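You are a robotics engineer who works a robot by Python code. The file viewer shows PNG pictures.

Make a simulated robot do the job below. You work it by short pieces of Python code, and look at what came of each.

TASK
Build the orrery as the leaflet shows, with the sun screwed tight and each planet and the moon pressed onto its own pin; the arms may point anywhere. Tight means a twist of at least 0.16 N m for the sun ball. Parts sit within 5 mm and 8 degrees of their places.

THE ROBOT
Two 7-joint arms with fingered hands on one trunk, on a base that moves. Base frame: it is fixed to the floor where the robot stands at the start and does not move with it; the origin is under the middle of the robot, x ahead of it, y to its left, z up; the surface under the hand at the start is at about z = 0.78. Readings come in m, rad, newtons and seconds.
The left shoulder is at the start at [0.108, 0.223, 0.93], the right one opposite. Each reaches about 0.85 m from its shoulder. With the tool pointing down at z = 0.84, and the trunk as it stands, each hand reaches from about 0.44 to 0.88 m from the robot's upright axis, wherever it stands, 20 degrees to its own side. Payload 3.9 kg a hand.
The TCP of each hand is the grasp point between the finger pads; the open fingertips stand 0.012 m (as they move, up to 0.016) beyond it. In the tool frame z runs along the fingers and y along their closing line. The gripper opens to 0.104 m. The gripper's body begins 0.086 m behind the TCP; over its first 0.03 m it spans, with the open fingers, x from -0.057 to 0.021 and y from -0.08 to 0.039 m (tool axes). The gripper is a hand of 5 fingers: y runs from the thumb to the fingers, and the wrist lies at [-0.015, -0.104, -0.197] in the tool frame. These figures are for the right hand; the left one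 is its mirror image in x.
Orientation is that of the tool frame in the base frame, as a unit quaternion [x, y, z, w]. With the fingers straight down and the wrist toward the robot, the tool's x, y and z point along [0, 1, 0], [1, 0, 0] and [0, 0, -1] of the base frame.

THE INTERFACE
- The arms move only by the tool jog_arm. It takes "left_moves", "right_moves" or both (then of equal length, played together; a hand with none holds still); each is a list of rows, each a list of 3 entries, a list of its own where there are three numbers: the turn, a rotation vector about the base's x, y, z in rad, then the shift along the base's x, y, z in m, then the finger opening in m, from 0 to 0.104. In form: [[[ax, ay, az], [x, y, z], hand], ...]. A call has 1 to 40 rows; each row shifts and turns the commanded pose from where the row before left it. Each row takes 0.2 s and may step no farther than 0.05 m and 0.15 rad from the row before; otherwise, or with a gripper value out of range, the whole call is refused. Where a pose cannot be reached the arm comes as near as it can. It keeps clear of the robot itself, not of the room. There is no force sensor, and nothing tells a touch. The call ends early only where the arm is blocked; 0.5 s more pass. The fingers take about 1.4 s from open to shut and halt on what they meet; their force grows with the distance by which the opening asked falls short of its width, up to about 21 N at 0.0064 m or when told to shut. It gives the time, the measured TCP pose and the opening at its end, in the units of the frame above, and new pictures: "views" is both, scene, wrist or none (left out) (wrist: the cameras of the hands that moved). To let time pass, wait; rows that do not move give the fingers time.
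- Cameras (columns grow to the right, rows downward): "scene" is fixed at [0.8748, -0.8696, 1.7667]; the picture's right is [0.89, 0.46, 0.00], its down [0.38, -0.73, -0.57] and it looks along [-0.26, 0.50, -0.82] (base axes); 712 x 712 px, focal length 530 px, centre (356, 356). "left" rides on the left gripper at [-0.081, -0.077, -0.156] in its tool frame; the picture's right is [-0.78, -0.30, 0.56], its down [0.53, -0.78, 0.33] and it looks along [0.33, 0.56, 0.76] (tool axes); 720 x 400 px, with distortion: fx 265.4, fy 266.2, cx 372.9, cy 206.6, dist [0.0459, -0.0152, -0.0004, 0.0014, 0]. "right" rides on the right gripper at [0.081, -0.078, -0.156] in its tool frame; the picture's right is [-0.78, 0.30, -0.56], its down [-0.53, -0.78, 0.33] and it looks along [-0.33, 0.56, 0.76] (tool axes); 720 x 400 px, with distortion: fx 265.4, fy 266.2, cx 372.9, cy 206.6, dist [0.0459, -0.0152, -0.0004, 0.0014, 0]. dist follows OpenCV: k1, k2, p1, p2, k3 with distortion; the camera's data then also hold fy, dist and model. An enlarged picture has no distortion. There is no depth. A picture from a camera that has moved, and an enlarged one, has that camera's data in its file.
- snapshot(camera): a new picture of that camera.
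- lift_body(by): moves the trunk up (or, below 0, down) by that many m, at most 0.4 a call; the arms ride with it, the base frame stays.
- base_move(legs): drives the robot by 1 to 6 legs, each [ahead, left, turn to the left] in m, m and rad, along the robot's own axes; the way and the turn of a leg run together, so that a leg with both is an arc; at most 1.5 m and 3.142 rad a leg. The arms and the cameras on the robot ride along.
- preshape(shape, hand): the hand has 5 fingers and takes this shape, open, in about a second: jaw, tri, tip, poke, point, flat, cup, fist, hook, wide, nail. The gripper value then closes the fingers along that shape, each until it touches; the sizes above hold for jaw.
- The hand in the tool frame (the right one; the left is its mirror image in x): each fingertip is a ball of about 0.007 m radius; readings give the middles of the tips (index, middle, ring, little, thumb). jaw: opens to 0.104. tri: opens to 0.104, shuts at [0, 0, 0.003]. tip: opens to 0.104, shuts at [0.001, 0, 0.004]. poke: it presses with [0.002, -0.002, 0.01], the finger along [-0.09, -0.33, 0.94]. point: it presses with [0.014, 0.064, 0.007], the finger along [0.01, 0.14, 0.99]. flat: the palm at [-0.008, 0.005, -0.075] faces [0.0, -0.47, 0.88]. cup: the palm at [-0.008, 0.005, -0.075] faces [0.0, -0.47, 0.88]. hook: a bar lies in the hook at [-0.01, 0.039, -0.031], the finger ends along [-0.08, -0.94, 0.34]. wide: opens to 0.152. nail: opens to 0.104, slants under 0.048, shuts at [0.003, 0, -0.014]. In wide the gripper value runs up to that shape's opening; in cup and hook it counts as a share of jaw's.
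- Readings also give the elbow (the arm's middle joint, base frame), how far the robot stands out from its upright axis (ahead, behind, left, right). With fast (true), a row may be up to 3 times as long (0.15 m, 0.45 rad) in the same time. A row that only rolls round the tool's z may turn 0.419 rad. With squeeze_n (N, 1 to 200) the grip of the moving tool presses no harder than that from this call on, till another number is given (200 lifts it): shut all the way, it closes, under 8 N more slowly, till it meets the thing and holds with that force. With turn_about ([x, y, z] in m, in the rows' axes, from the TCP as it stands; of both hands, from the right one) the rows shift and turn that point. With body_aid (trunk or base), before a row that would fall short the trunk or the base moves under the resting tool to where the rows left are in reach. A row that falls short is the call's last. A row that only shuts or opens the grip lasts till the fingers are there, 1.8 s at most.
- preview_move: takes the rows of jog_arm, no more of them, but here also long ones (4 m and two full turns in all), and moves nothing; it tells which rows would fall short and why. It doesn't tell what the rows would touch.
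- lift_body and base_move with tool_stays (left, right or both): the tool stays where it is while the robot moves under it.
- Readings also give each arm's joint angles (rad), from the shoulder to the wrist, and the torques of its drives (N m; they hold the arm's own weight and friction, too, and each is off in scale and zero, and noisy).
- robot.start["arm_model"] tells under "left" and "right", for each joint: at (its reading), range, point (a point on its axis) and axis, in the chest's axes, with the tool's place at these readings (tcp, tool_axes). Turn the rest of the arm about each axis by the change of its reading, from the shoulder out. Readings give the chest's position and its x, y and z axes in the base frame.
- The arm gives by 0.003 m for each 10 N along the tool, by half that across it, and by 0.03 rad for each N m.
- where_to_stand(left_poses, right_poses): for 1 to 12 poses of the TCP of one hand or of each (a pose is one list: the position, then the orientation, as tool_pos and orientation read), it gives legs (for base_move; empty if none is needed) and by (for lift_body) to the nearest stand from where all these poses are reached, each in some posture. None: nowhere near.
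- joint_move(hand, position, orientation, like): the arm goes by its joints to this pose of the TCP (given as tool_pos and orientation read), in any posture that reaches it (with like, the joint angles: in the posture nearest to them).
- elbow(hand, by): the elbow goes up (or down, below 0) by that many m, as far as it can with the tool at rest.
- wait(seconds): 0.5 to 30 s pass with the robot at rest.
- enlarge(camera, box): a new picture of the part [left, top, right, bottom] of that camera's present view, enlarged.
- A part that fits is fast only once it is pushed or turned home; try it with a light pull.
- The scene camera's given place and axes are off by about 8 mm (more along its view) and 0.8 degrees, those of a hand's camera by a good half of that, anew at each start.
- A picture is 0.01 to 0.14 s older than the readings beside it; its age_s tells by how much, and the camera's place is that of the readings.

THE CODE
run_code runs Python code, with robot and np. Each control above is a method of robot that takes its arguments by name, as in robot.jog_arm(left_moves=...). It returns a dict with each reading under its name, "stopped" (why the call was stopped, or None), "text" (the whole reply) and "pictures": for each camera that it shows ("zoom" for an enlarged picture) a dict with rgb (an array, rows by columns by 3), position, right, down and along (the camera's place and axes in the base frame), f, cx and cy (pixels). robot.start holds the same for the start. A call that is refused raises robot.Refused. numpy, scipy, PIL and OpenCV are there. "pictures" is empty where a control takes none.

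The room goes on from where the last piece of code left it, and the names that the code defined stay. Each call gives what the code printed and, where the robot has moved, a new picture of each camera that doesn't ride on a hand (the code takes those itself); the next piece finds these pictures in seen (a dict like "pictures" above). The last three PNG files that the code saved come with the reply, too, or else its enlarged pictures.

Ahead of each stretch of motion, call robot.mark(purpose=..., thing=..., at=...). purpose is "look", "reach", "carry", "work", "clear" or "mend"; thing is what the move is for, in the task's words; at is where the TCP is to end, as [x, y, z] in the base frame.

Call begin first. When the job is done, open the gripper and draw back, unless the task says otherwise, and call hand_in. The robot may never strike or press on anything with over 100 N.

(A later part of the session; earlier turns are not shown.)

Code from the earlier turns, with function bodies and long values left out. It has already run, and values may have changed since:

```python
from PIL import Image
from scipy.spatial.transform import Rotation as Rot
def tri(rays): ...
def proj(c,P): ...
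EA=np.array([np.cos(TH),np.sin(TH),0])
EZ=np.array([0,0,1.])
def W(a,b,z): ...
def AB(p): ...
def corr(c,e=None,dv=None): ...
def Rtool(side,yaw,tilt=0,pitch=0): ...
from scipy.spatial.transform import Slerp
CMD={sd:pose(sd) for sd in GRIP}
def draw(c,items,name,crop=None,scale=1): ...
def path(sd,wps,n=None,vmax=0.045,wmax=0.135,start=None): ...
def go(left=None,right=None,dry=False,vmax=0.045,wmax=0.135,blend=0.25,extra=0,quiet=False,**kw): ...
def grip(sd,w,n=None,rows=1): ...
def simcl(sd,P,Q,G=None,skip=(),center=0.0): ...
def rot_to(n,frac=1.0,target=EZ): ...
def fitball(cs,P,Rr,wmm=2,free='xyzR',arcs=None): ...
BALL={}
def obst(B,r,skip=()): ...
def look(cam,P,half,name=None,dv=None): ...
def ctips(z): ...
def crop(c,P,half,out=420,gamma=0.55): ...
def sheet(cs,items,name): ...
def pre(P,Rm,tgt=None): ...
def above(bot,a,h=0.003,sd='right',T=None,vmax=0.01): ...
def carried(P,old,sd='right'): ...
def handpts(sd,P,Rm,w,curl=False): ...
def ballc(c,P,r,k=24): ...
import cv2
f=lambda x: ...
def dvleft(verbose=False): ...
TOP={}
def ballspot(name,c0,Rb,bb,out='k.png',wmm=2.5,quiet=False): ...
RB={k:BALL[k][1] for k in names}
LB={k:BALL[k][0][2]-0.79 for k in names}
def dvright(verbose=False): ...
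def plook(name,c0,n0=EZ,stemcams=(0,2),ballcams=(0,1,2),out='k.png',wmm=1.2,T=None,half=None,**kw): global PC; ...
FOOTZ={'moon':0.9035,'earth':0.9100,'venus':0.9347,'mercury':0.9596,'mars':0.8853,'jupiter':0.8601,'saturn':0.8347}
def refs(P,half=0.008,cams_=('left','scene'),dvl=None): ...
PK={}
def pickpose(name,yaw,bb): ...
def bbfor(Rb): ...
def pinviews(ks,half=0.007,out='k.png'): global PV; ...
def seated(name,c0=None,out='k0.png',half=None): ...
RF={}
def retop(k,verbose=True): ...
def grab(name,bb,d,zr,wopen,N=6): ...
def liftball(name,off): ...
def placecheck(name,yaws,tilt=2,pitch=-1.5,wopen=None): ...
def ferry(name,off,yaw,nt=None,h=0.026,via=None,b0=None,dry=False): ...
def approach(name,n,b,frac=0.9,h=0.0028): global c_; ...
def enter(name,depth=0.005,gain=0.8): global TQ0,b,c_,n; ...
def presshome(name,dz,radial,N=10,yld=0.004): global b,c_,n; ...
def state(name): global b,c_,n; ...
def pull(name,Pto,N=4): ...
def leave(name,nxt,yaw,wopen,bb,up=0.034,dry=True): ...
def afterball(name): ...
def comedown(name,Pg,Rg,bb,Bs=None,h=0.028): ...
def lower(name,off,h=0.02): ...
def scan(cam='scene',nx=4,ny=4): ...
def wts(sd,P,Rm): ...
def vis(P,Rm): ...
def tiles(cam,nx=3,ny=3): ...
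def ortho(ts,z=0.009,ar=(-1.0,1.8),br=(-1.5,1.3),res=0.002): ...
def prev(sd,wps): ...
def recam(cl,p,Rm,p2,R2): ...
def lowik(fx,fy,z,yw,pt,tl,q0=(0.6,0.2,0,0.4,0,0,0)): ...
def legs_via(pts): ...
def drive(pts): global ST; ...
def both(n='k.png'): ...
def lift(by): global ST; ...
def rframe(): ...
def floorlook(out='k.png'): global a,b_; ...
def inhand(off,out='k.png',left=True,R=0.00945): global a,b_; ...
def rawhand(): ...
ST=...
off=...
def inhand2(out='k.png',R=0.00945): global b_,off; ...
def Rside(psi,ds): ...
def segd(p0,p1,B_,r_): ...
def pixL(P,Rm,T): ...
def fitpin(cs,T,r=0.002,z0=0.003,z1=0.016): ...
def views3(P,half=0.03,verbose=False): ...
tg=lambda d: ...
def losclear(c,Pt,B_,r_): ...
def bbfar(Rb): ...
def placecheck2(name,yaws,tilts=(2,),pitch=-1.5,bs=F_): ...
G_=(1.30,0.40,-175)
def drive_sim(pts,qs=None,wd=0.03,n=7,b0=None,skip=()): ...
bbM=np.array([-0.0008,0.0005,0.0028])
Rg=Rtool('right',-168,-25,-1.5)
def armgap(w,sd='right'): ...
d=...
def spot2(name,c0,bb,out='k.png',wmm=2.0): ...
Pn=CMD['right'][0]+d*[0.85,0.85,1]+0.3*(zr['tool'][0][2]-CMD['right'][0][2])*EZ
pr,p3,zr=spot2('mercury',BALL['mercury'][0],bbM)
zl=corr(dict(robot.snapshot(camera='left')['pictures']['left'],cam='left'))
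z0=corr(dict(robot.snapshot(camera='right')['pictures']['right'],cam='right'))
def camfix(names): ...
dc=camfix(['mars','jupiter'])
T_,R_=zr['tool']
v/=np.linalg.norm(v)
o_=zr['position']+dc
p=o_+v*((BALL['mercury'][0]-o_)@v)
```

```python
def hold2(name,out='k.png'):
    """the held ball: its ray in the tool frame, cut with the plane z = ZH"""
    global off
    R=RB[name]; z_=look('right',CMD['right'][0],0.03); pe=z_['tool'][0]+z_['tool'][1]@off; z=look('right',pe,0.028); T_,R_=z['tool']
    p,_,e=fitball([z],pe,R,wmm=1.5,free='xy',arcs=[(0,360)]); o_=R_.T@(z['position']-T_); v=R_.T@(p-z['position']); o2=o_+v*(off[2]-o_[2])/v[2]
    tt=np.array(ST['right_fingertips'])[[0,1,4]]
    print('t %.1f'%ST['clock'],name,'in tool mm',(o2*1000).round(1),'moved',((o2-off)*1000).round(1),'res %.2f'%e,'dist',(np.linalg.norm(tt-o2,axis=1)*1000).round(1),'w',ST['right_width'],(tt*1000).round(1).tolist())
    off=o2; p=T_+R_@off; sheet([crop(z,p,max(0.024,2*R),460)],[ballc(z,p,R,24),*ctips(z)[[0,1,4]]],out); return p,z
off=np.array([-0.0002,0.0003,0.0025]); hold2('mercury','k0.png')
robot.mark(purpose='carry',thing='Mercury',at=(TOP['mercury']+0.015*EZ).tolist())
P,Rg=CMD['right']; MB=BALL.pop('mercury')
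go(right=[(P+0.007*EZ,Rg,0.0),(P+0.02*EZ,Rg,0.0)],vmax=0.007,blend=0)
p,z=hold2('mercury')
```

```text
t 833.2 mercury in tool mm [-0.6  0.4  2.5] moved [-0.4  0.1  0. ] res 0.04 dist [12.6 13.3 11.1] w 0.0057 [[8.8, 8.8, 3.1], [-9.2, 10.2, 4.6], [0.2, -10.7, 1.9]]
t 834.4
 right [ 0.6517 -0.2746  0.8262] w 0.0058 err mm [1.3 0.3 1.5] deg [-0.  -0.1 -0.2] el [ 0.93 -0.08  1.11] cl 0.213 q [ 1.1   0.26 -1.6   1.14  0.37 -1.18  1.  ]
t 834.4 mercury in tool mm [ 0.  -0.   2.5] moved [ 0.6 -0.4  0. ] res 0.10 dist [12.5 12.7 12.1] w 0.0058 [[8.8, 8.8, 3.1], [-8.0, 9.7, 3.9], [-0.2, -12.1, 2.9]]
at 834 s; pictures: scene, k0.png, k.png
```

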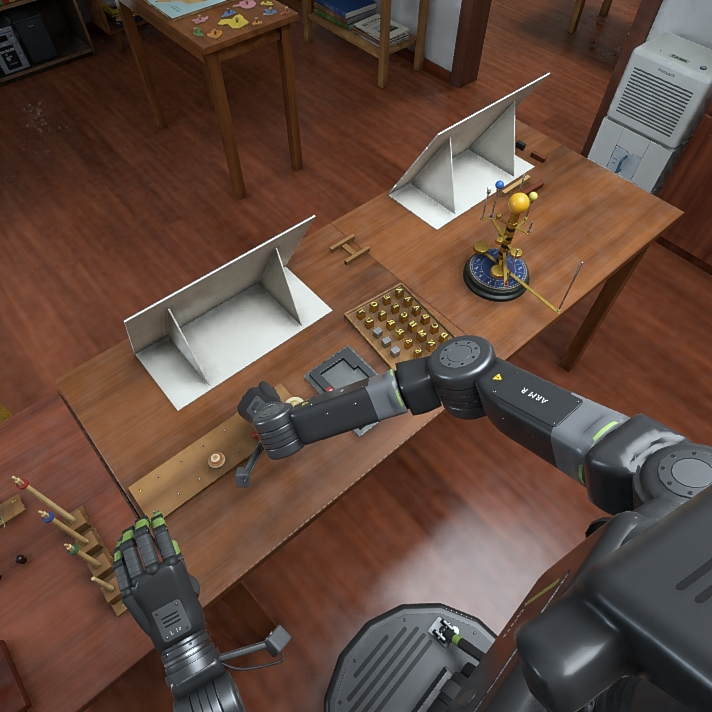

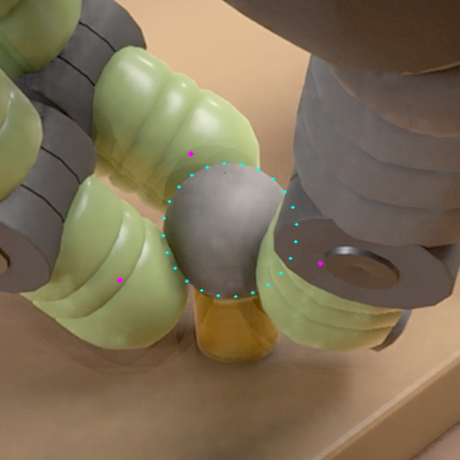

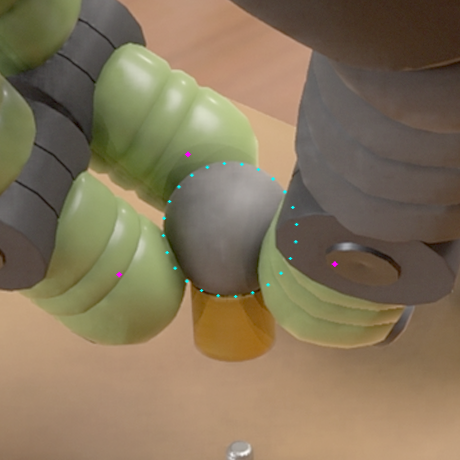

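```python
ST=robot.wait(seconds=3); p,z=hold2('mercury')
```

```text
t 837.4 mercury in tool mm [0.4 0.1 2.5] moved [0.4 0.1 0. ] res 0.08 dist [12.5 12.9 12.2] w 0.0047 [[7.5, 10.3, 4.2], [-8.0, 9.7, 3.9], [1.6, -12.1, 2.6]]
at 837 s; pictures: scene, k.png
```

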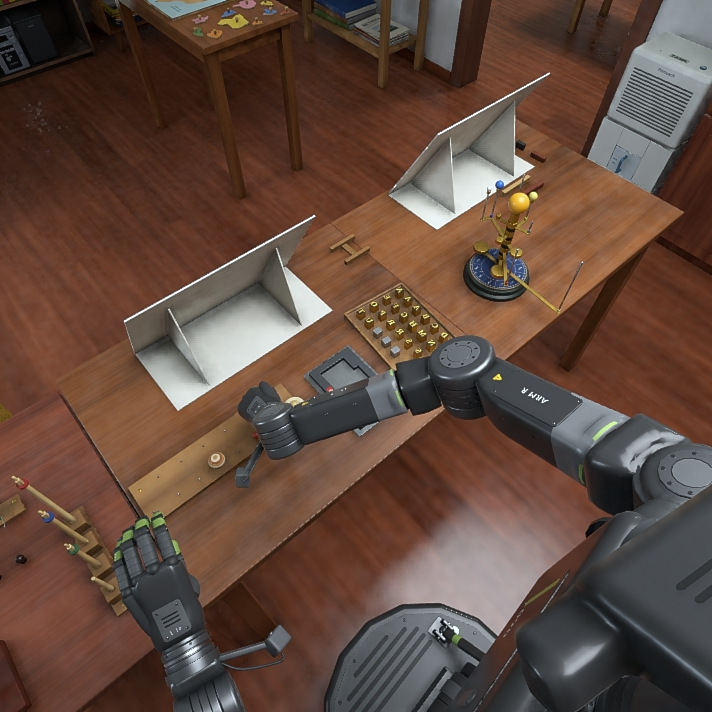

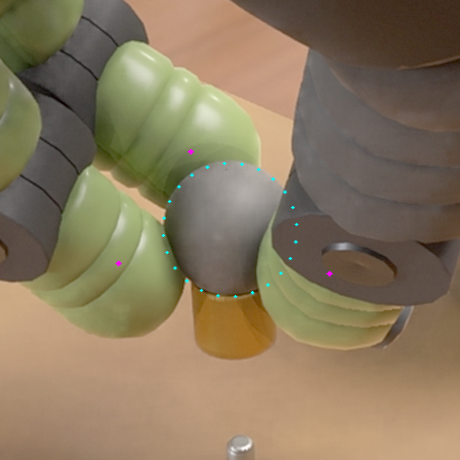

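```python
nt=Rg.T@EZ
Rn=Rtool('right',-58,-25,-1.5); Rn=rot_to(Rn@nt)@Rn if (Rn@nt)[2]<0.99996 else Rn
Pt=TOP['mercury']+0.088*EZ+0.012*EA-Rn@off; Pp,Rp=pre(Pt,Rn,G_); old=CMD['right']; sl=Slerp([0,1],Rot.from_matrix([old[1],Rp]))
w=[(old[0]+0.06*EZ,sl(0.1).as_matrix(),0.0),(old[0]+0.16*EZ+0.5*(Pp-old[0])*[1,1,0],sl(0.55).as_matrix(),0.0),(Pp,Rp,0.0)]
P_,Q_=path('right',w,vmax=0.035,wmax=0.11)[1:]; s=simcl('right',P_,Q_,[0.012]*len(P_)); print(s); t=prev('right',w).split('\n')[0]; g=armgap(w); print(t,g,AB(Pp))
if t.startswith('every') and g>0.03:
    go(right=w,vmax=0.035,wmax=0.11,blend=0); p,z=hold2('mercury','k0.png')
    a=look('left',p,0.03); s_=look('scene',p,0.03)
    sheet([crop(a,p,0.025,560),crop(s_,p,0.025,560)],[ballc(a,p,RB['mercury'],24),*ctips(z)[[0,1,4]]],'k.png'); drive_sim([G_],wd=0.012)
```

```text
ok True armcl 0.273 hand 0.036 ring@0 margin 0.71 end q [ 1.5   0.5  -1.43  1.2   2.09 -1.14 -1.6 ] sw -7
every row is in reach 0.12339796722224536 [ 0.6894 -0.342   1.0765]
t 841.4
 right [ 0.6889 -0.3421  1.0763] w 0.0062 err mm [-0.4 -0.1 -0.2] deg [-0.2 -0.  -0.1] el [ 0.92 -0.01  1.24] cl 0.234 q [ 1.48  0.5  -1.4   1.22  2.07 -1.15 -1.59]
t 841.4 mercury in tool mm [ 0.2 -0.   2.5] moved [-0.3 -0.1  0. ] res 0.07 dist [12.8 12.8 12.3] w 0.0062 [[7.5, 10.3, 4.2], [-8.0, 9.7, 3.9], [-0.6, -12.3, 2.8]]
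   ('left', 'hand') (0.134, 'pmars', [0.85, 0.21, 1.03])
   ('left', 'arm') (0.183, 'psaturn', [0.85, 0.21, 1.03])
   ('left', 'maxa') (1.41,)
   ('right', 'hand') (0.051, 'BsunF', [0.73, 0.37, 1.08])
   ('right', 'arm') (0.102, 'BsunF', [0.73, 0.37, 1.08])
   ('right', 'maxa') (1.331,)
at 841 s; pictures: scene, k0.png, k.png
```

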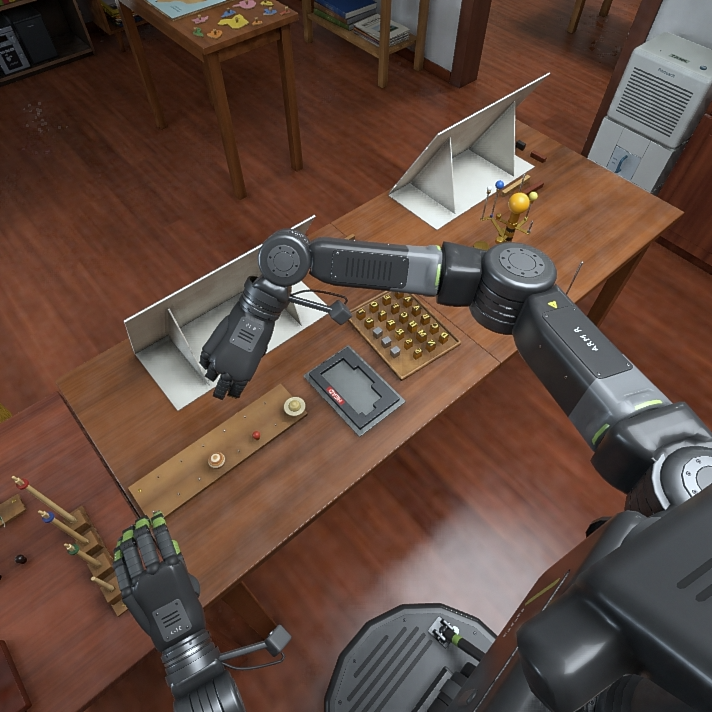

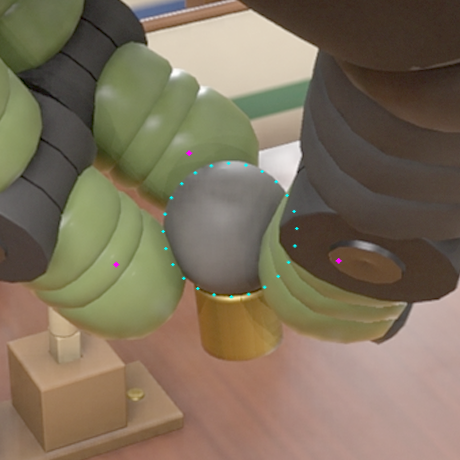

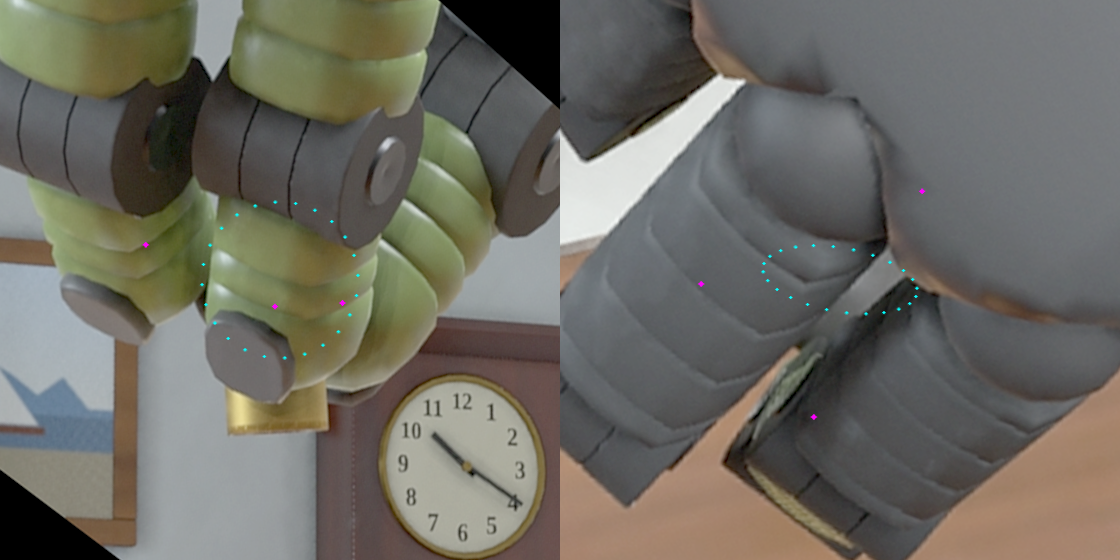

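```python
drive([G_]); print([(sd,AB(CMD[sd][0]).round(3)) for sd in CMD]); p,z=hold2('mercury','k0.png')
USE_DVR=True; dvl=dvleft(True); dvr=dvright(True); T=TOP['mercury']
cs=[look('left',T,0.03,dv=dvl),look('scene',T,0.03),look('right',T,0.03,dv=dvr)]
Image.fromarray(np.hstack([draw(crop(c,T-0.008*EZ,0.028,520),[T,T-0.02*EZ],None) for c in cs])).save('k.png')
print([np.degrees(np.arctan2(*AB(c['position']-T)[1::-1])).round() for c in cs])
```

```text
[[-0.106, -0.739, -0.0]] t 845.7 None base [1.2975 0.3857] h 185.4
[('left', array([0.845, 0.191, 1.031])), ('right', array([0.731, 0.387, 1.076]))]
t 845.7 mercury in tool mm [0.2 0.1 2.5] moved [-0.   0.1  0. ] res 0.04 dist [13.2 12.4 12.4] w 0.0066 [[9.6, 9.2, 3.7], [-7.8, 9.5, 3.8], [-0.6, -12.3, 2.8]]
  left: 5 marks res 0.05 mm dv [-0.8  0.1  0.8  1.6 -0.3  0.1]
  right: 4 marks res 0.02 mm dv [-0.1  0.7  0.4  0.6 -0.1 -0.1]
[np.float64(-27.0), np.float64(-65.0), np.float64(55.0)]
at 846 s; pictures: scene, k0.png, k.png
```

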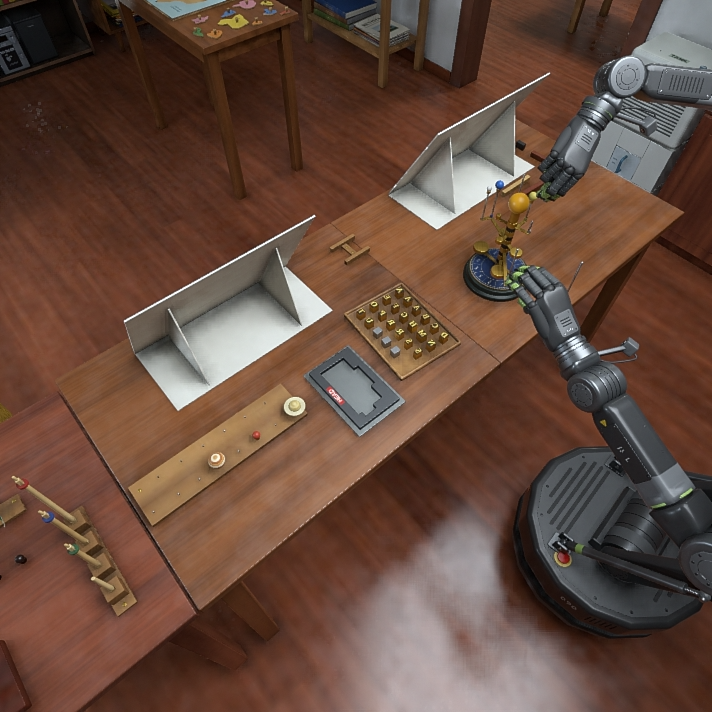

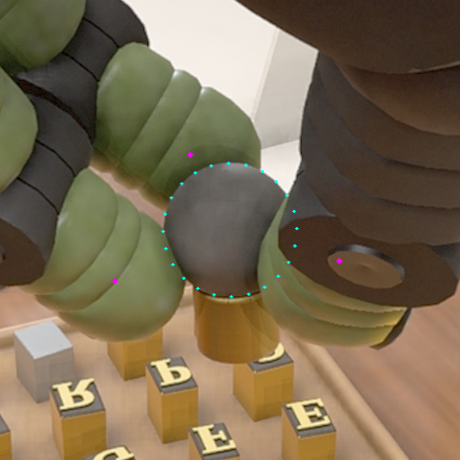

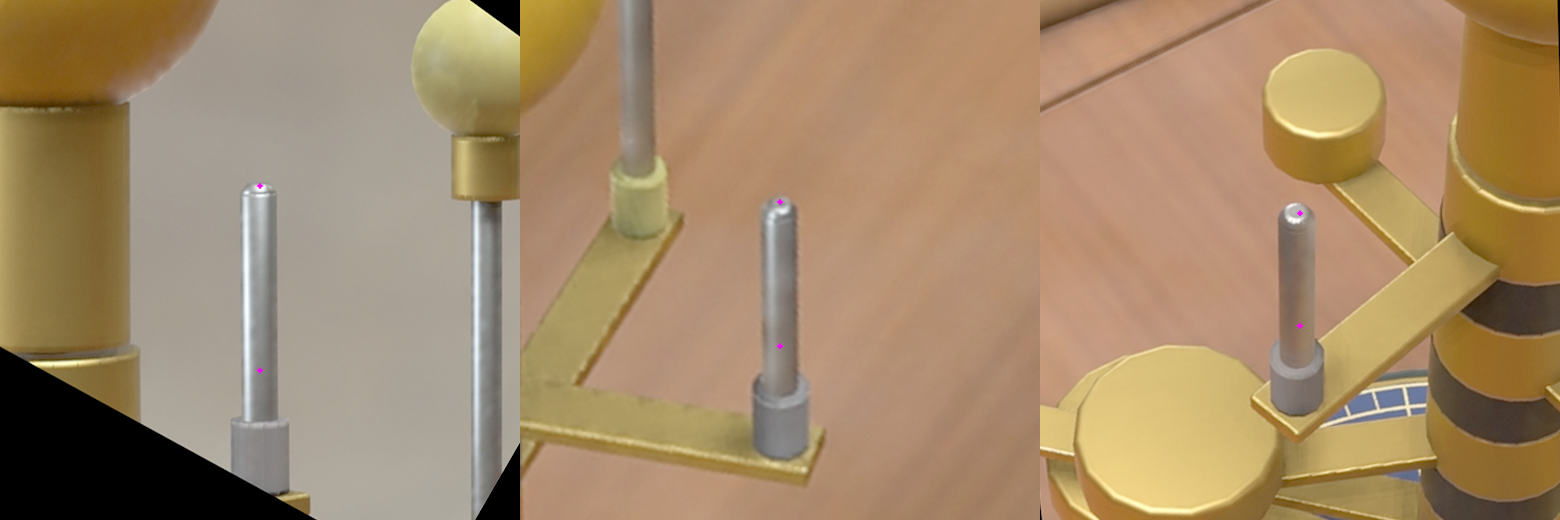

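```python
Tn,rp=fitpin(cs,TOP['mercury']); print(AB(Tn-TOP['mercury'])*1000,rp); TOP['mercury']=Tn+0.0002*EZ
P,Rm=CMD['right']; Rn=Rm.copy(); Pt=TOP['mercury']+(LB['mercury']+0.008)*EZ-Rn@off
w=[(np.array([*(Pt[:2]+0.002*EA[:2]),Pt[2]+0.035]),Rn,0.0),(Pt,Rn,0.0)]
P_,Q_=path('right',w,vmax=0.016)[1:]; s=simcl('right',P_,Q_,[0.008]*len(P_),('pmercury',)); print(s)
print('at the bottom %.3f %s'%obst(*handpts('right',Pt-0.018*EZ,Rn,0.008,True),('pmercury',)))
if float(s.split()[5])>0.008:
    go(right=w,vmax=0.016,blend=0)
    PK['mercury']=dict(stemcams=(0,2),ballcams=(2,),prior=4)
    c_,n,b=plook('mercury',CMD['right'][0]+Rn@off,EZ,wmm=2.0,**PK['mercury'])
    a=look('left',TOP['mercury']+0.025*EZ,0.06,dv=dvleft()); s_=look('scene',TOP['mercury']+0.02*EZ,0.06)
    Image.fromarray(np.hstack([crop(c,TOP['mercury']+0.02*EZ,0.055,600)['rgb'] for c in (a,s_)])).save('l.png')
```

```text
[ 0.1864 -0.0443  0.    ] 0.001785767135966431
ok True armcl 0.283 hand 0.009 BsunF@4 margin 0.79 end q [ 1.37  0.49 -1.41  1.12  2.06 -1.11 -1.73] sw -8
at the bottom 0.012 BsunF
t 848.1
 right [0.7195 0.4038 1.0108] w 0.0066 err mm [0.6 0.8 0.5] deg [ 0.  -0.1 -0.1] el [0.96 0.72 1.2 ] cl 0.268 q [ 1.36  0.49 -1.38  1.13  2.04 -1.12 -1.71]
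mercury [0.7175 0.404  1.009 ] axis [ 0.014 -0.11   0.994] mouth-pin mm [-0.95  3.03  9.1 ] L 0.0137 r 0.0044 res 0.05 [60, 7, 9, 36, 40]
at 848 s; pictures: scene, k.png, l.png
```

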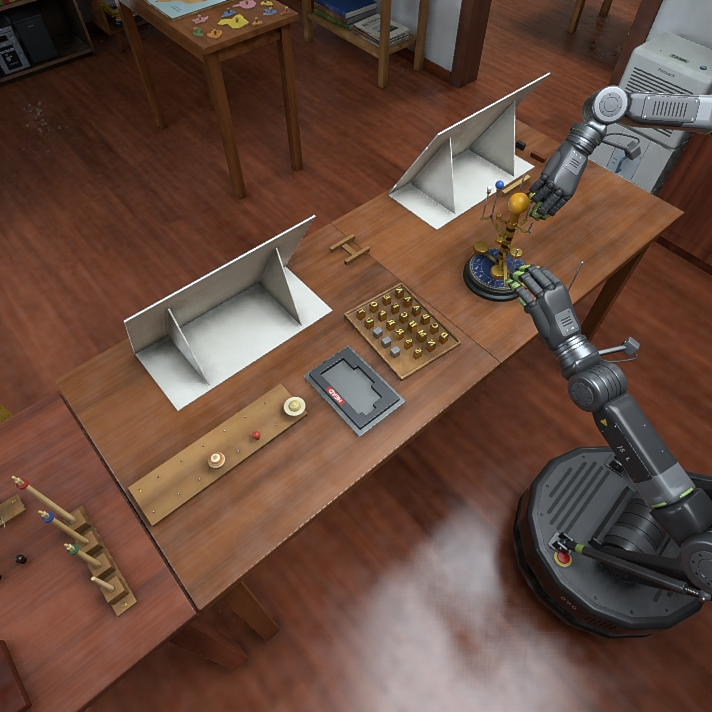

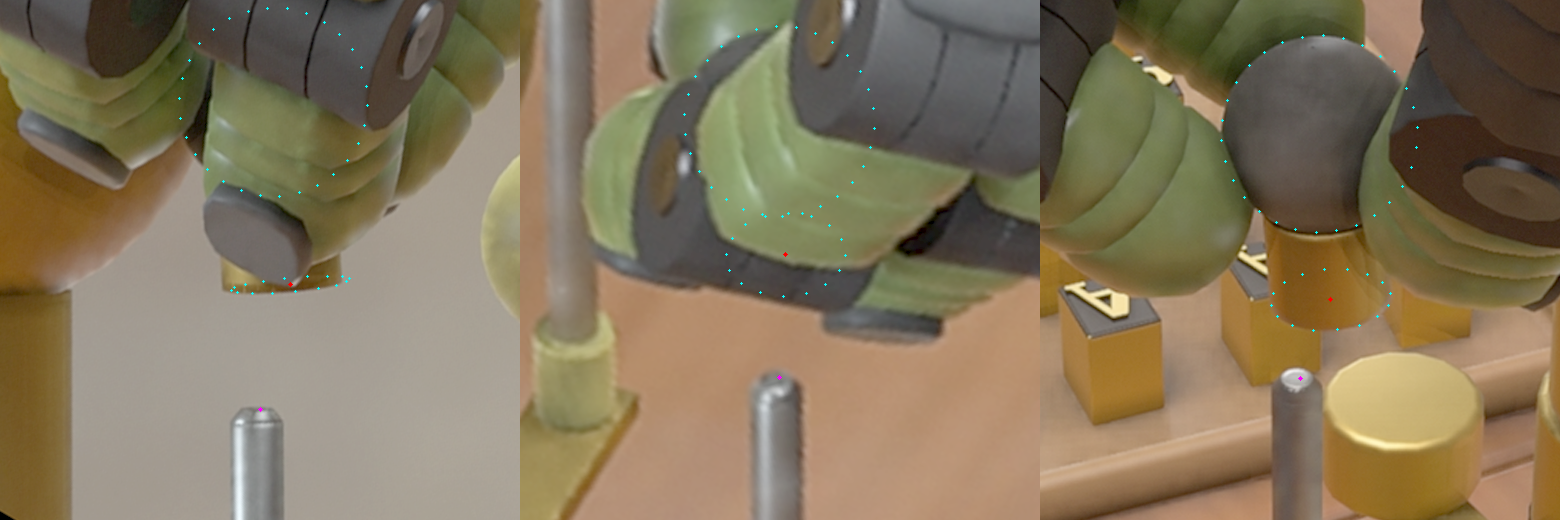

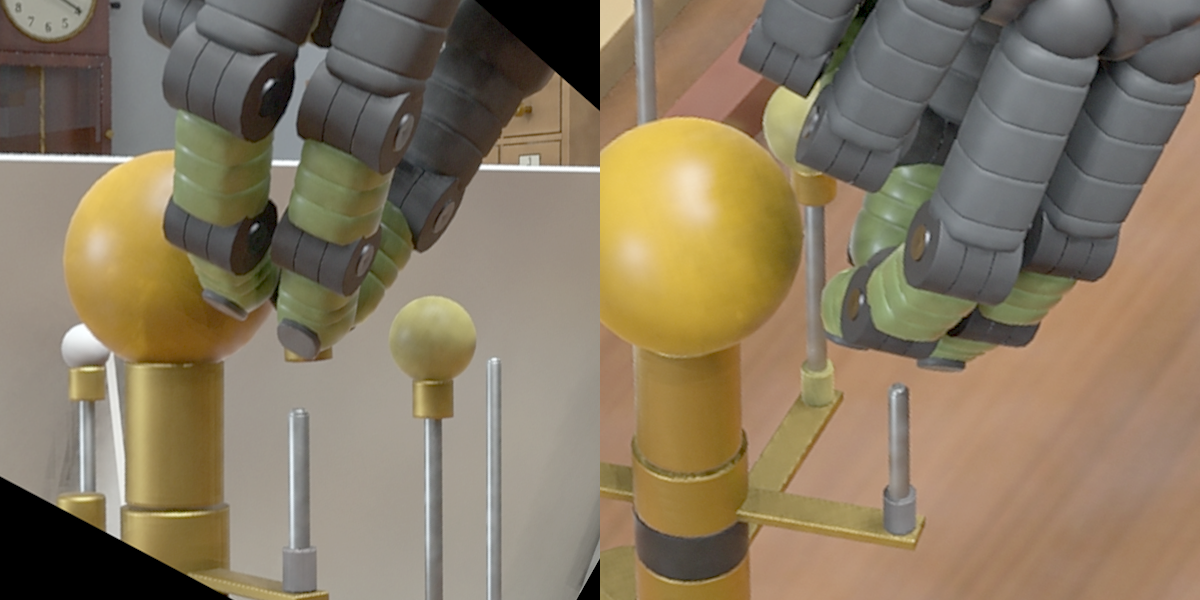

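```python
dvl=dvleft(); Pc=TOP['mercury']+0.045*EZ-0.012*EA
a=look('left',Pc,0.06,dv=dvl); s_=look('scene',Pc,0.06)
z=look('right',Pc,0.05,dv=dvright()); T_,R_=z['tool']
H_,h_=handpts('right',CMD['right'][0],CMD['right'][1],0.008,True)
ca,cs_=crop(a,Pc,0.05,700),crop(s_,Pc,0.05,700)
sel=[i for i in range(len(H_)) if (CMD['right'][1].T@(H_[i]-CMD['right'][0]))[0]<-0.02 and H_[i][2]<1.1]
ims=[]
for c in (ca,cs_):
    im=c['rgb'].copy()
    for i in sel:
        u,v=proj(c,H_[i]); cv2.circle(im,(int(u),int(v)),int(h_[i]*c['f']/((H_[i]-c['position'])@c['along'])),(0,255,255),1)
    ims.append(im)
Image.fromarray(np.hstack(ims)).save('k.png')
RF['mercury']=refs(np.array([*TOP['mercury'][:2],FOOTZ['mercury']-0.003]),0.007,dvl=dvl)
Image.fromarray(np.hstack([c['rgb'] for c in RF['mercury'][2]])).resize((480,240)).save('k0.png')
```

```text
at 848 s; pictures: k.png, k0.png
```

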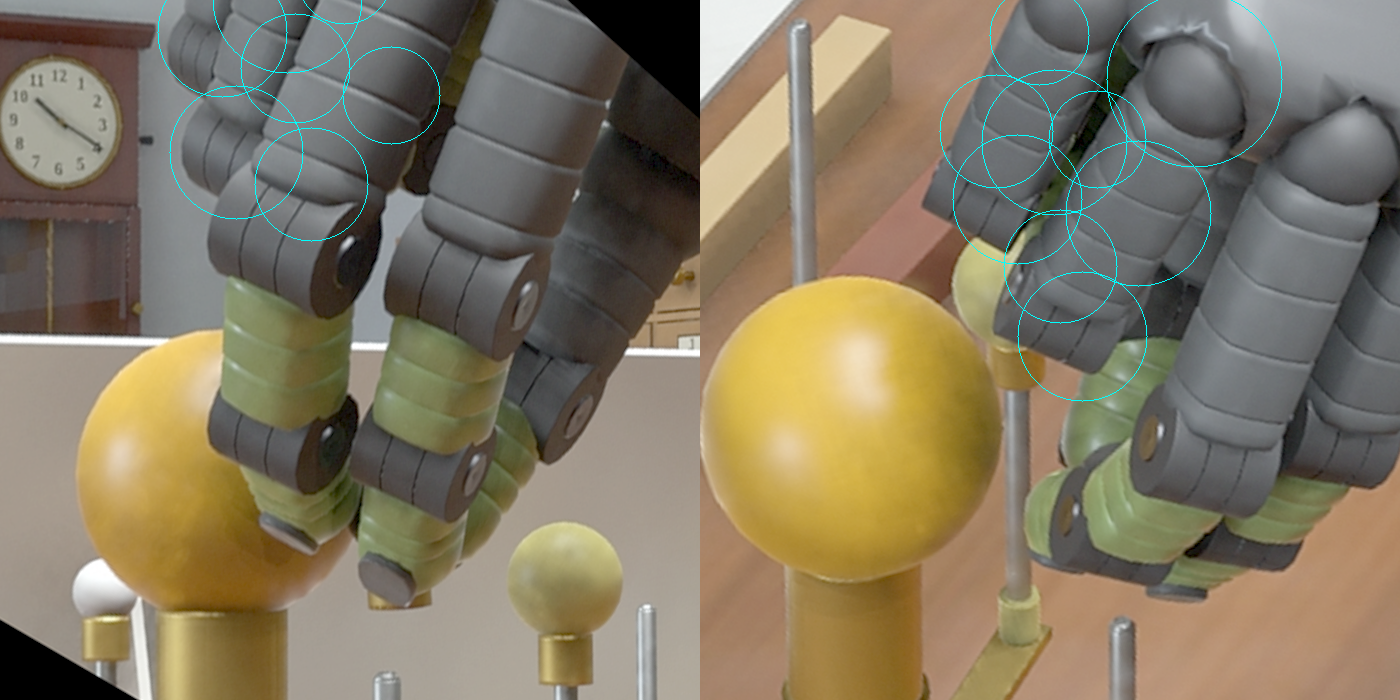

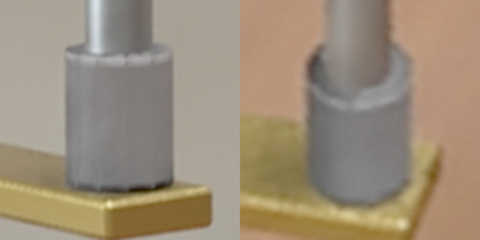

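```python
n=W(0.028,-0.07,1); n/=np.linalg.norm(n); b=TOP['mercury']+W(-0.0016,0.00287,0.0090); c_=b+LB['mercury']*n
old=CMD['right']; Rc=rot_to(n); Pf=TOP['mercury']-0.0105*EZ+Rc@(old[0]-b)
print('at the bottom %.3f %s'%obst(*handpts('right',Pf,Rc@old[1],0.008,True),('pmercury',)),'open %.3f %s'%obst(*handpts('right',Pf+0.003*EZ,Rc@old[1],0.019,True),('pmercury',)))
above(b,n,0.0025,T=TOP['mercury'],vmax=0.006)
def zoom2(name,half=0.011,cams=('left','right'),dz=0.003,out='k.png'):
    T=TOP[name]; cs=[look(c,T,0.02,dv={'left':dvleft,'right':dvright}[c]() if c!='scene' else None) for c in cams]; cc=[crop(c,T+dz*EZ,half,660) for c in cs]
    Image.fromarray(np.hstack([draw(c,[T],None) for c in cc])).save(out)
    for c in cc: r_=AB(c['right']); d_=AB(c['position']-T); print('right az %.0f el %.0f, px/mm %.1f'%(np.degrees(np.arctan2(r_[1],r_[0])),np.degrees(np.arcsin(d_[2]/np.linalg.norm(d_))),330/half/1000))
    return cc
c_,n,b=plook('mercury',carried(c_,old),EZ,wmm=1.2,out='k0.png',**PK['mercury']); cc=zoom2('mercury')
```

```text
at the bottom 0.011 BsunF open 0.013 BsunF
t 849.0
 right [0.7215 0.4008 1.0057] w 0.0066 err mm [ 1.4 -0.5  1.8] deg [-0.1  0.1  0. ] el [0.97 0.72 1.19] cl 0.264 q [ 1.33  0.5  -1.37  1.11  2.12 -1.11 -1.78]
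mercury [0.7191 0.4024 1.0025] axis [ 0.003 -0.017  1.   ] mouth-pin mm [0.85 0.12 2.58] L 0.0137 r 0.0044 res 0.10 [61, 11, 9, 40, 40]
right az 63 el 5, px/mm 30.0
right az 153 el 34, px/mm 30.0
at 849 s; pictures: scene, k0.png, k.png
```

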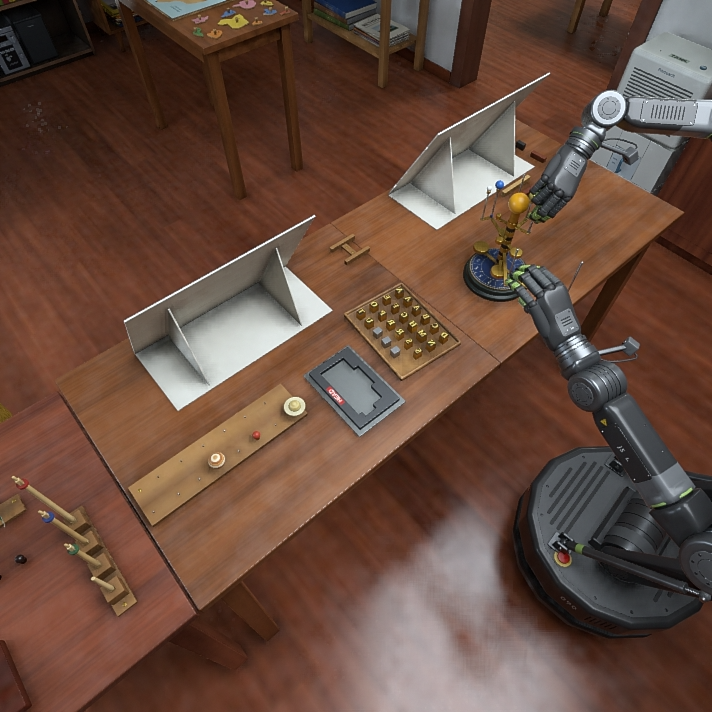

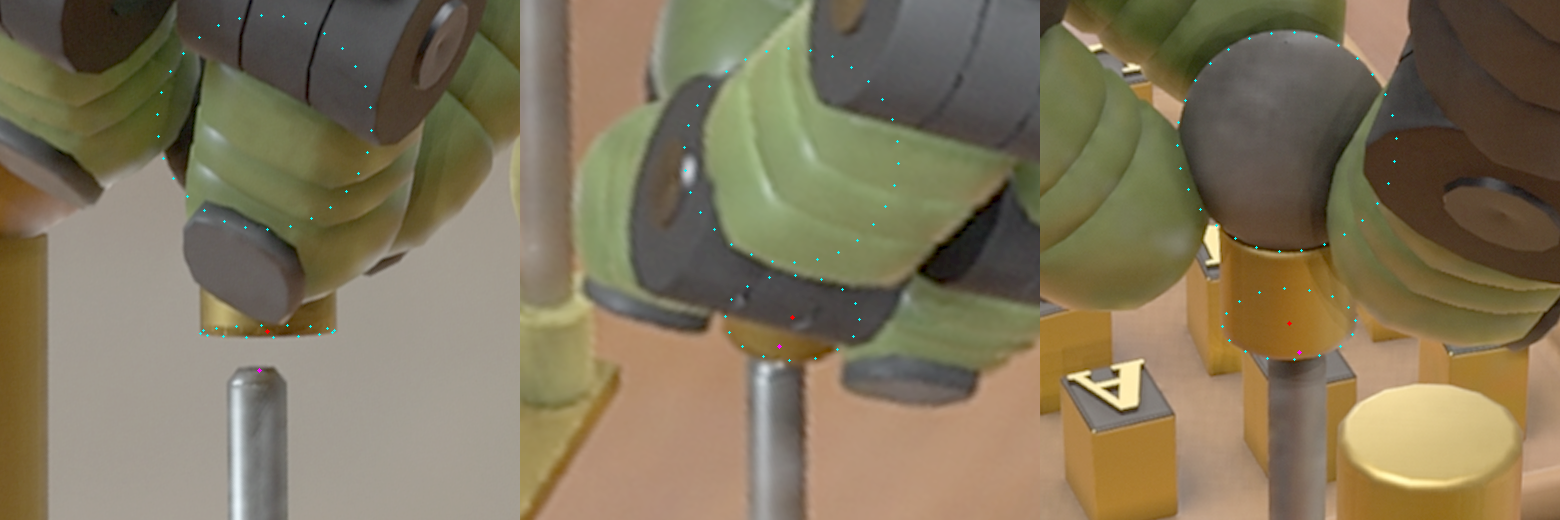

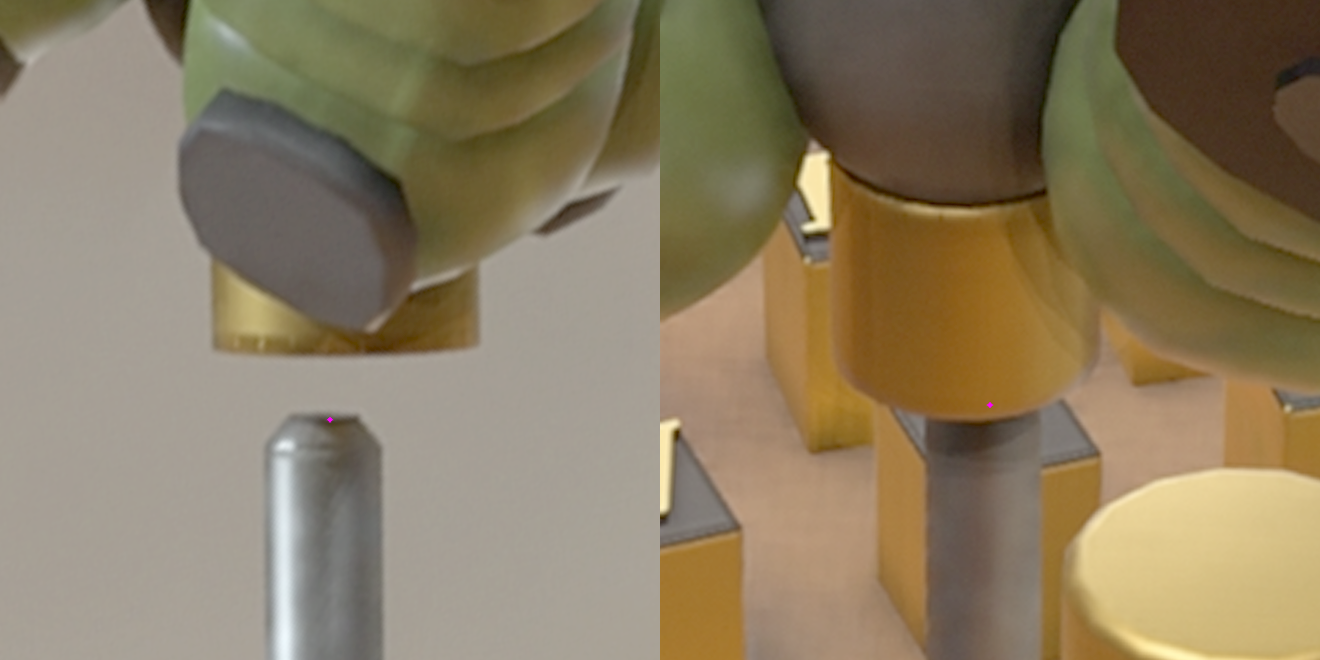

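```python
TOP['mercury']=TOP['mercury']+0.00015*EZ
b=TOP['mercury']+W(0.00079,0.00044,0.0023)
enter('mercury',depth=0.005,gain=0.9); PE=CMD['right'][0].copy()
```

```text
t 850.3
 right [0.7214 0.4017 0.9969] w 0.0066 err mm [2.1 0.9 0.3] deg [-0.   0.1 -0. ] el [0.96 0.72 1.19] cl 0.262 q [ 1.31  0.49 -1.37  1.1   2.11 -1.1  -1.79]
mercury [0.7191 0.4017 0.9946] axis [ 0.004 -0.026  1.   ] mouth-pin mm [ 0.79 -0.41 -5.5 ] L 0.0137 r 0.0044 res 0.07 [65, 10, 10, 40, 39]
vs expected [ 0.66 -0.26 -0.63] | foot moved mm [ 0.32 -0.63 -0.18] [0.97, 0.96] | depth 5.33 [16.12, 0.06, 6.9, 2.61, 1.04, 0.13, 0.07]
at 850 s; pictures: scene, k.png
```

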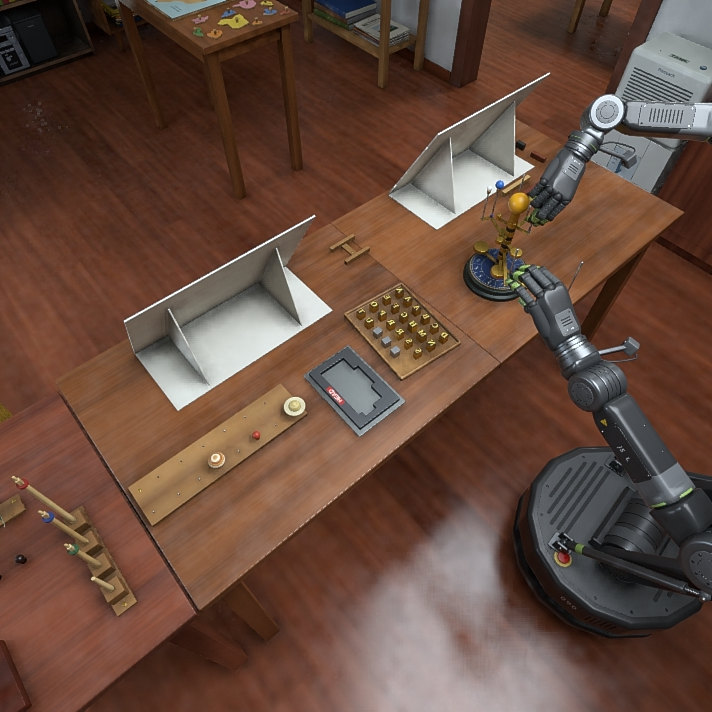

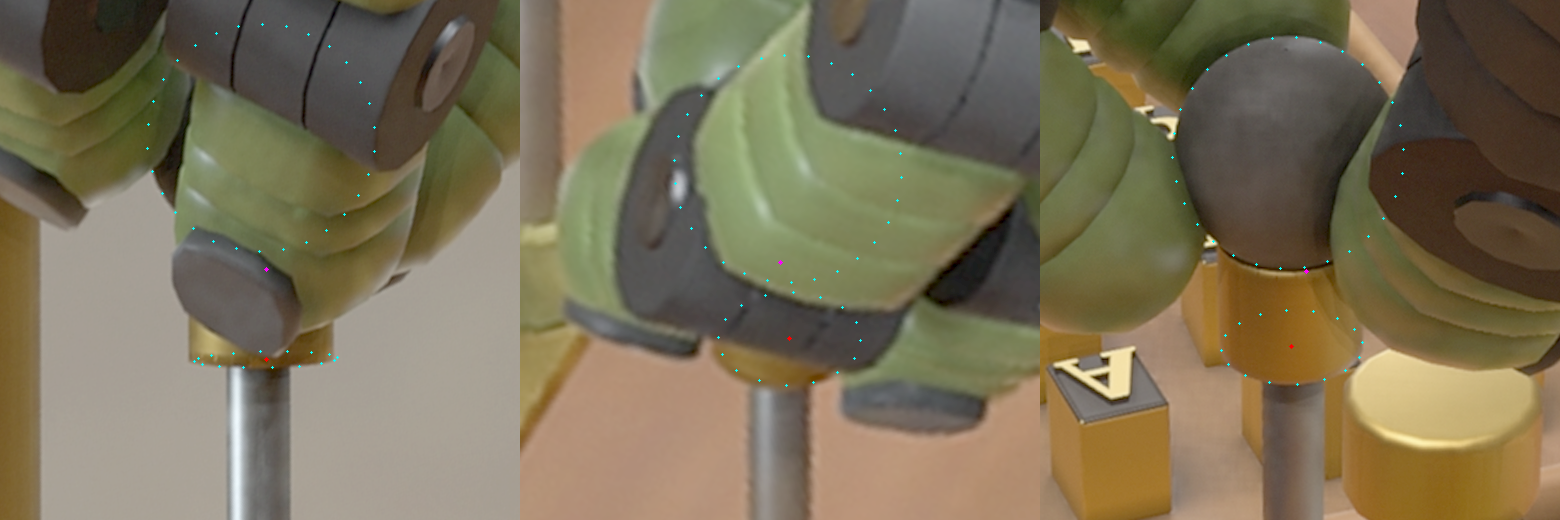

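```python
dF,dep=presshome('mercury',0.0078,0.0012,N=9); print(ST['right_fingertips'])
```

```text
t 851.6
 right [0.7222 0.4017 0.9916] w 0.0056 err mm [1.6 0.6 2.8] deg [-0.2  0.3  0. ] el [0.97 0.72 1.18] cl 0.264 q [ 1.3   0.49 -1.37  1.1   2.11 -1.09 -1.8 ]
mercury [0.7207 0.4008 0.9909] axis [ 0.039 -0.021  0.999] mouth-pin mm [ 1.98 -1.37 -9.15] L 0.0137 r 0.0044 res 0.06 [53, 7, 7, 36, 40]
foot moved mm [ 0.28 -1.69 -1.73] [0.91, 0.89] | depth 7.42 | force [-2.   0.2 -3.9] | ball in cmd tool [-0.9  0.5 -1.8]
[[0.0081, 0.0098, 0.0037], [-0.0086, 0.0089, 0.0043], [-0.0251, -0.0046, -0.0659], [-0.0364, -0.0047, -0.0701], [0.0004, -0.0108, 0.0033]]
at 852 s; pictures: scene, k.png
```

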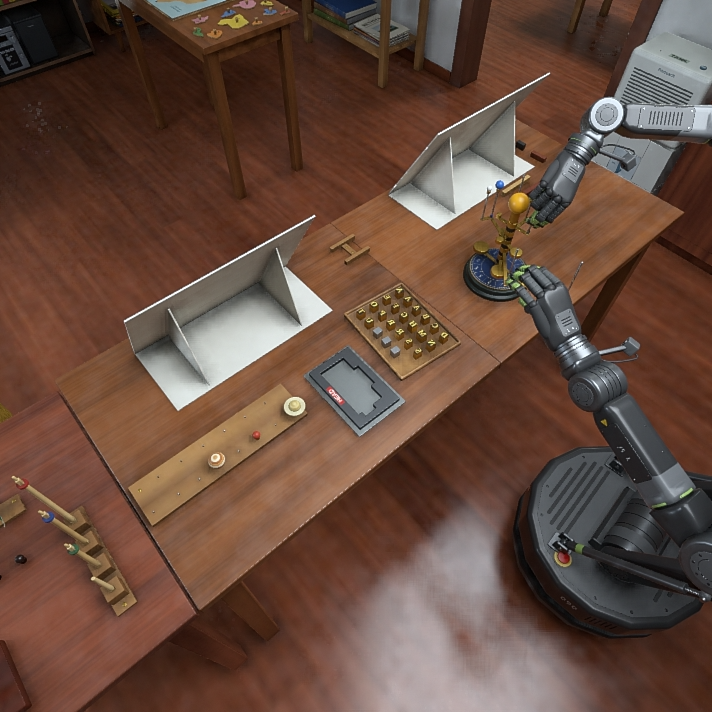

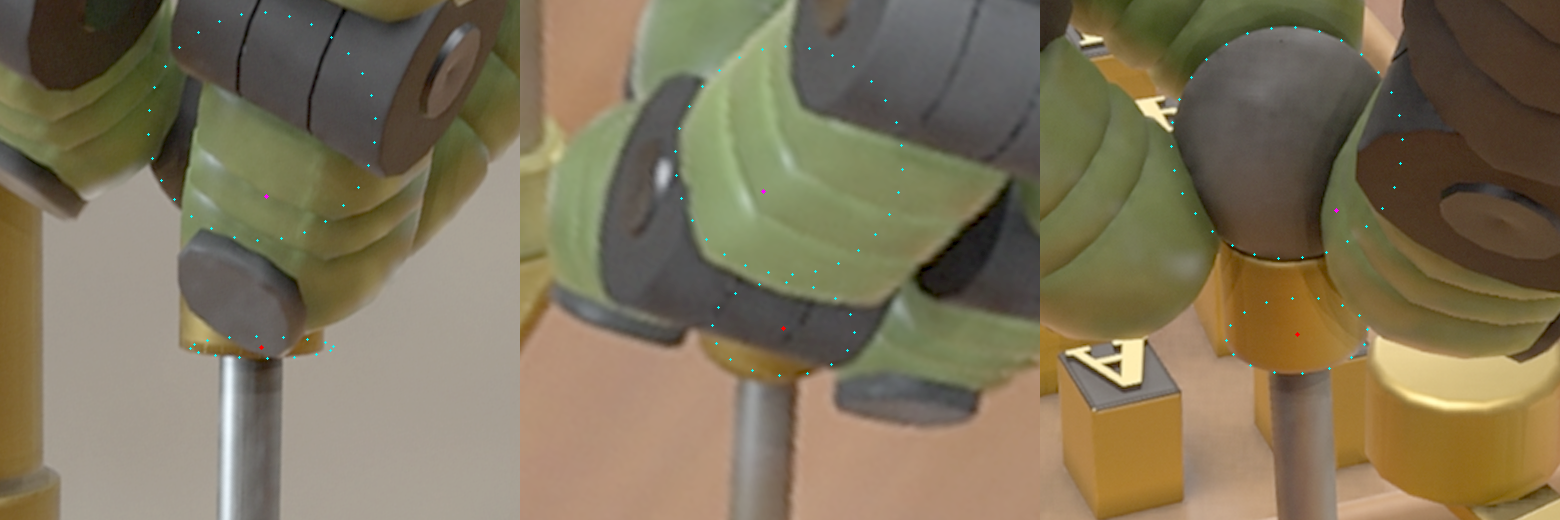

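```python
dF,dep=pull('mercury',PE-0.0008*EZ,N=4)
```

```text
t 852.5
 right [0.7194 0.4012 0.9964] w 0.0053 err mm [0.  0.4 0.6] deg [-0.2  0.2  0. ] el [0.97 0.72 1.19] cl 0.261 q [ 1.31  0.49 -1.36  1.09  2.1  -1.1  -1.79]
mercury [0.718  0.4015 0.9939] axis [-0.037 -0.048  0.998] mouth-pin mm [ 0.28 -0.29 -6.2 ] L 0.0137 r 0.0044 res 0.06 [69, 6, 12, 33, 40]
foot moved mm [ 0.21 -0.67  1.29] [0.95, 0.94] | depth 7.50 | force [0.4 0.3 0.9] | ball in cmd tool [ 0.1 -1.5  2. ]
at 853 s; pictures: scene, k.png
```

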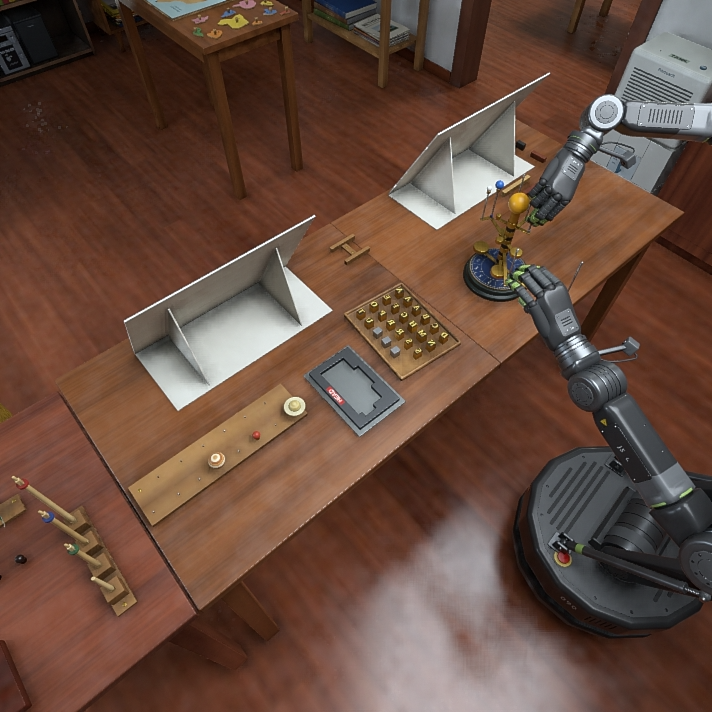

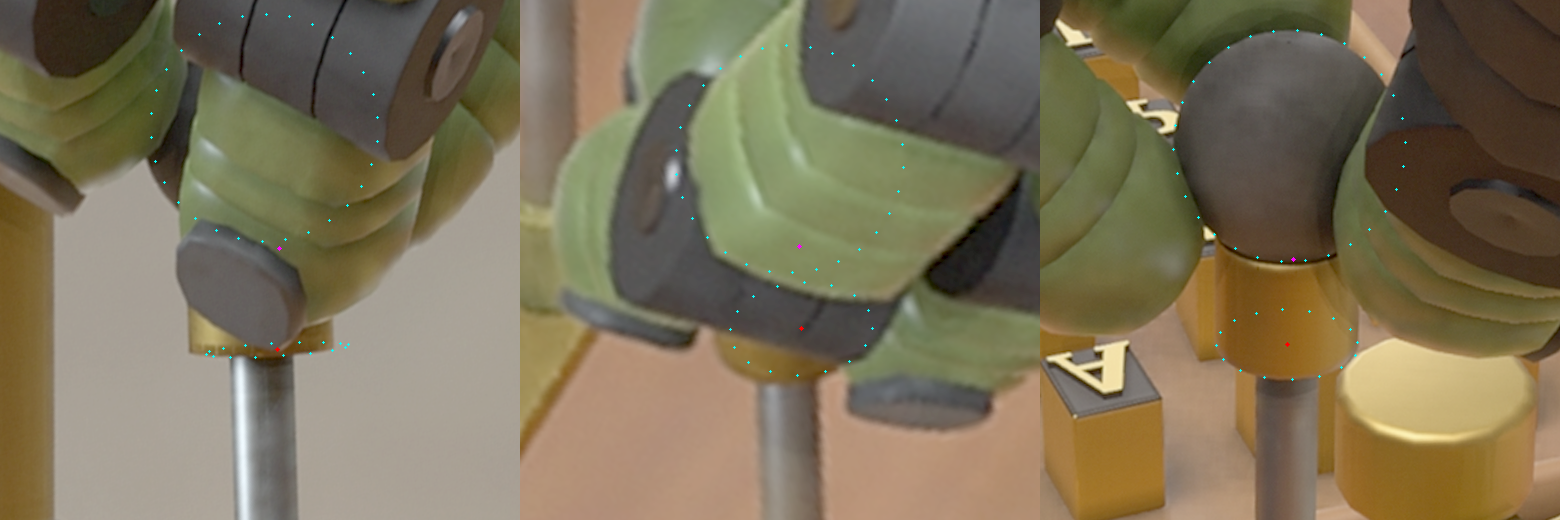

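```python
BALL['mercuryF']=(TOP['mercury']+(LB['mercury']-0.0075)*EZ,RB['mercury'])
SB=BALL['saturn'][0]
s_=look('scene',SB,0.04); r_=look('right',SB,0.04)
Image.fromarray(np.hstack([crop(c,SB,0.035,640)['rgb'] for c in (s_,r_)])).save('k.png')
for c in (s_,r_): d=AB(c['position']-SB); print(np.degrees(np.arctan2(d[1],d[0])),np.degrees(np.arcsin(d[2]/np.linalg.norm(d))),np.linalg.norm(d))
```

```text
-28.353612623189846 60.101349717668036 1.1036502396007397
79.56876410683017 19.469592568529375 0.83164533027369
at 853 s; pictures: k.png
```

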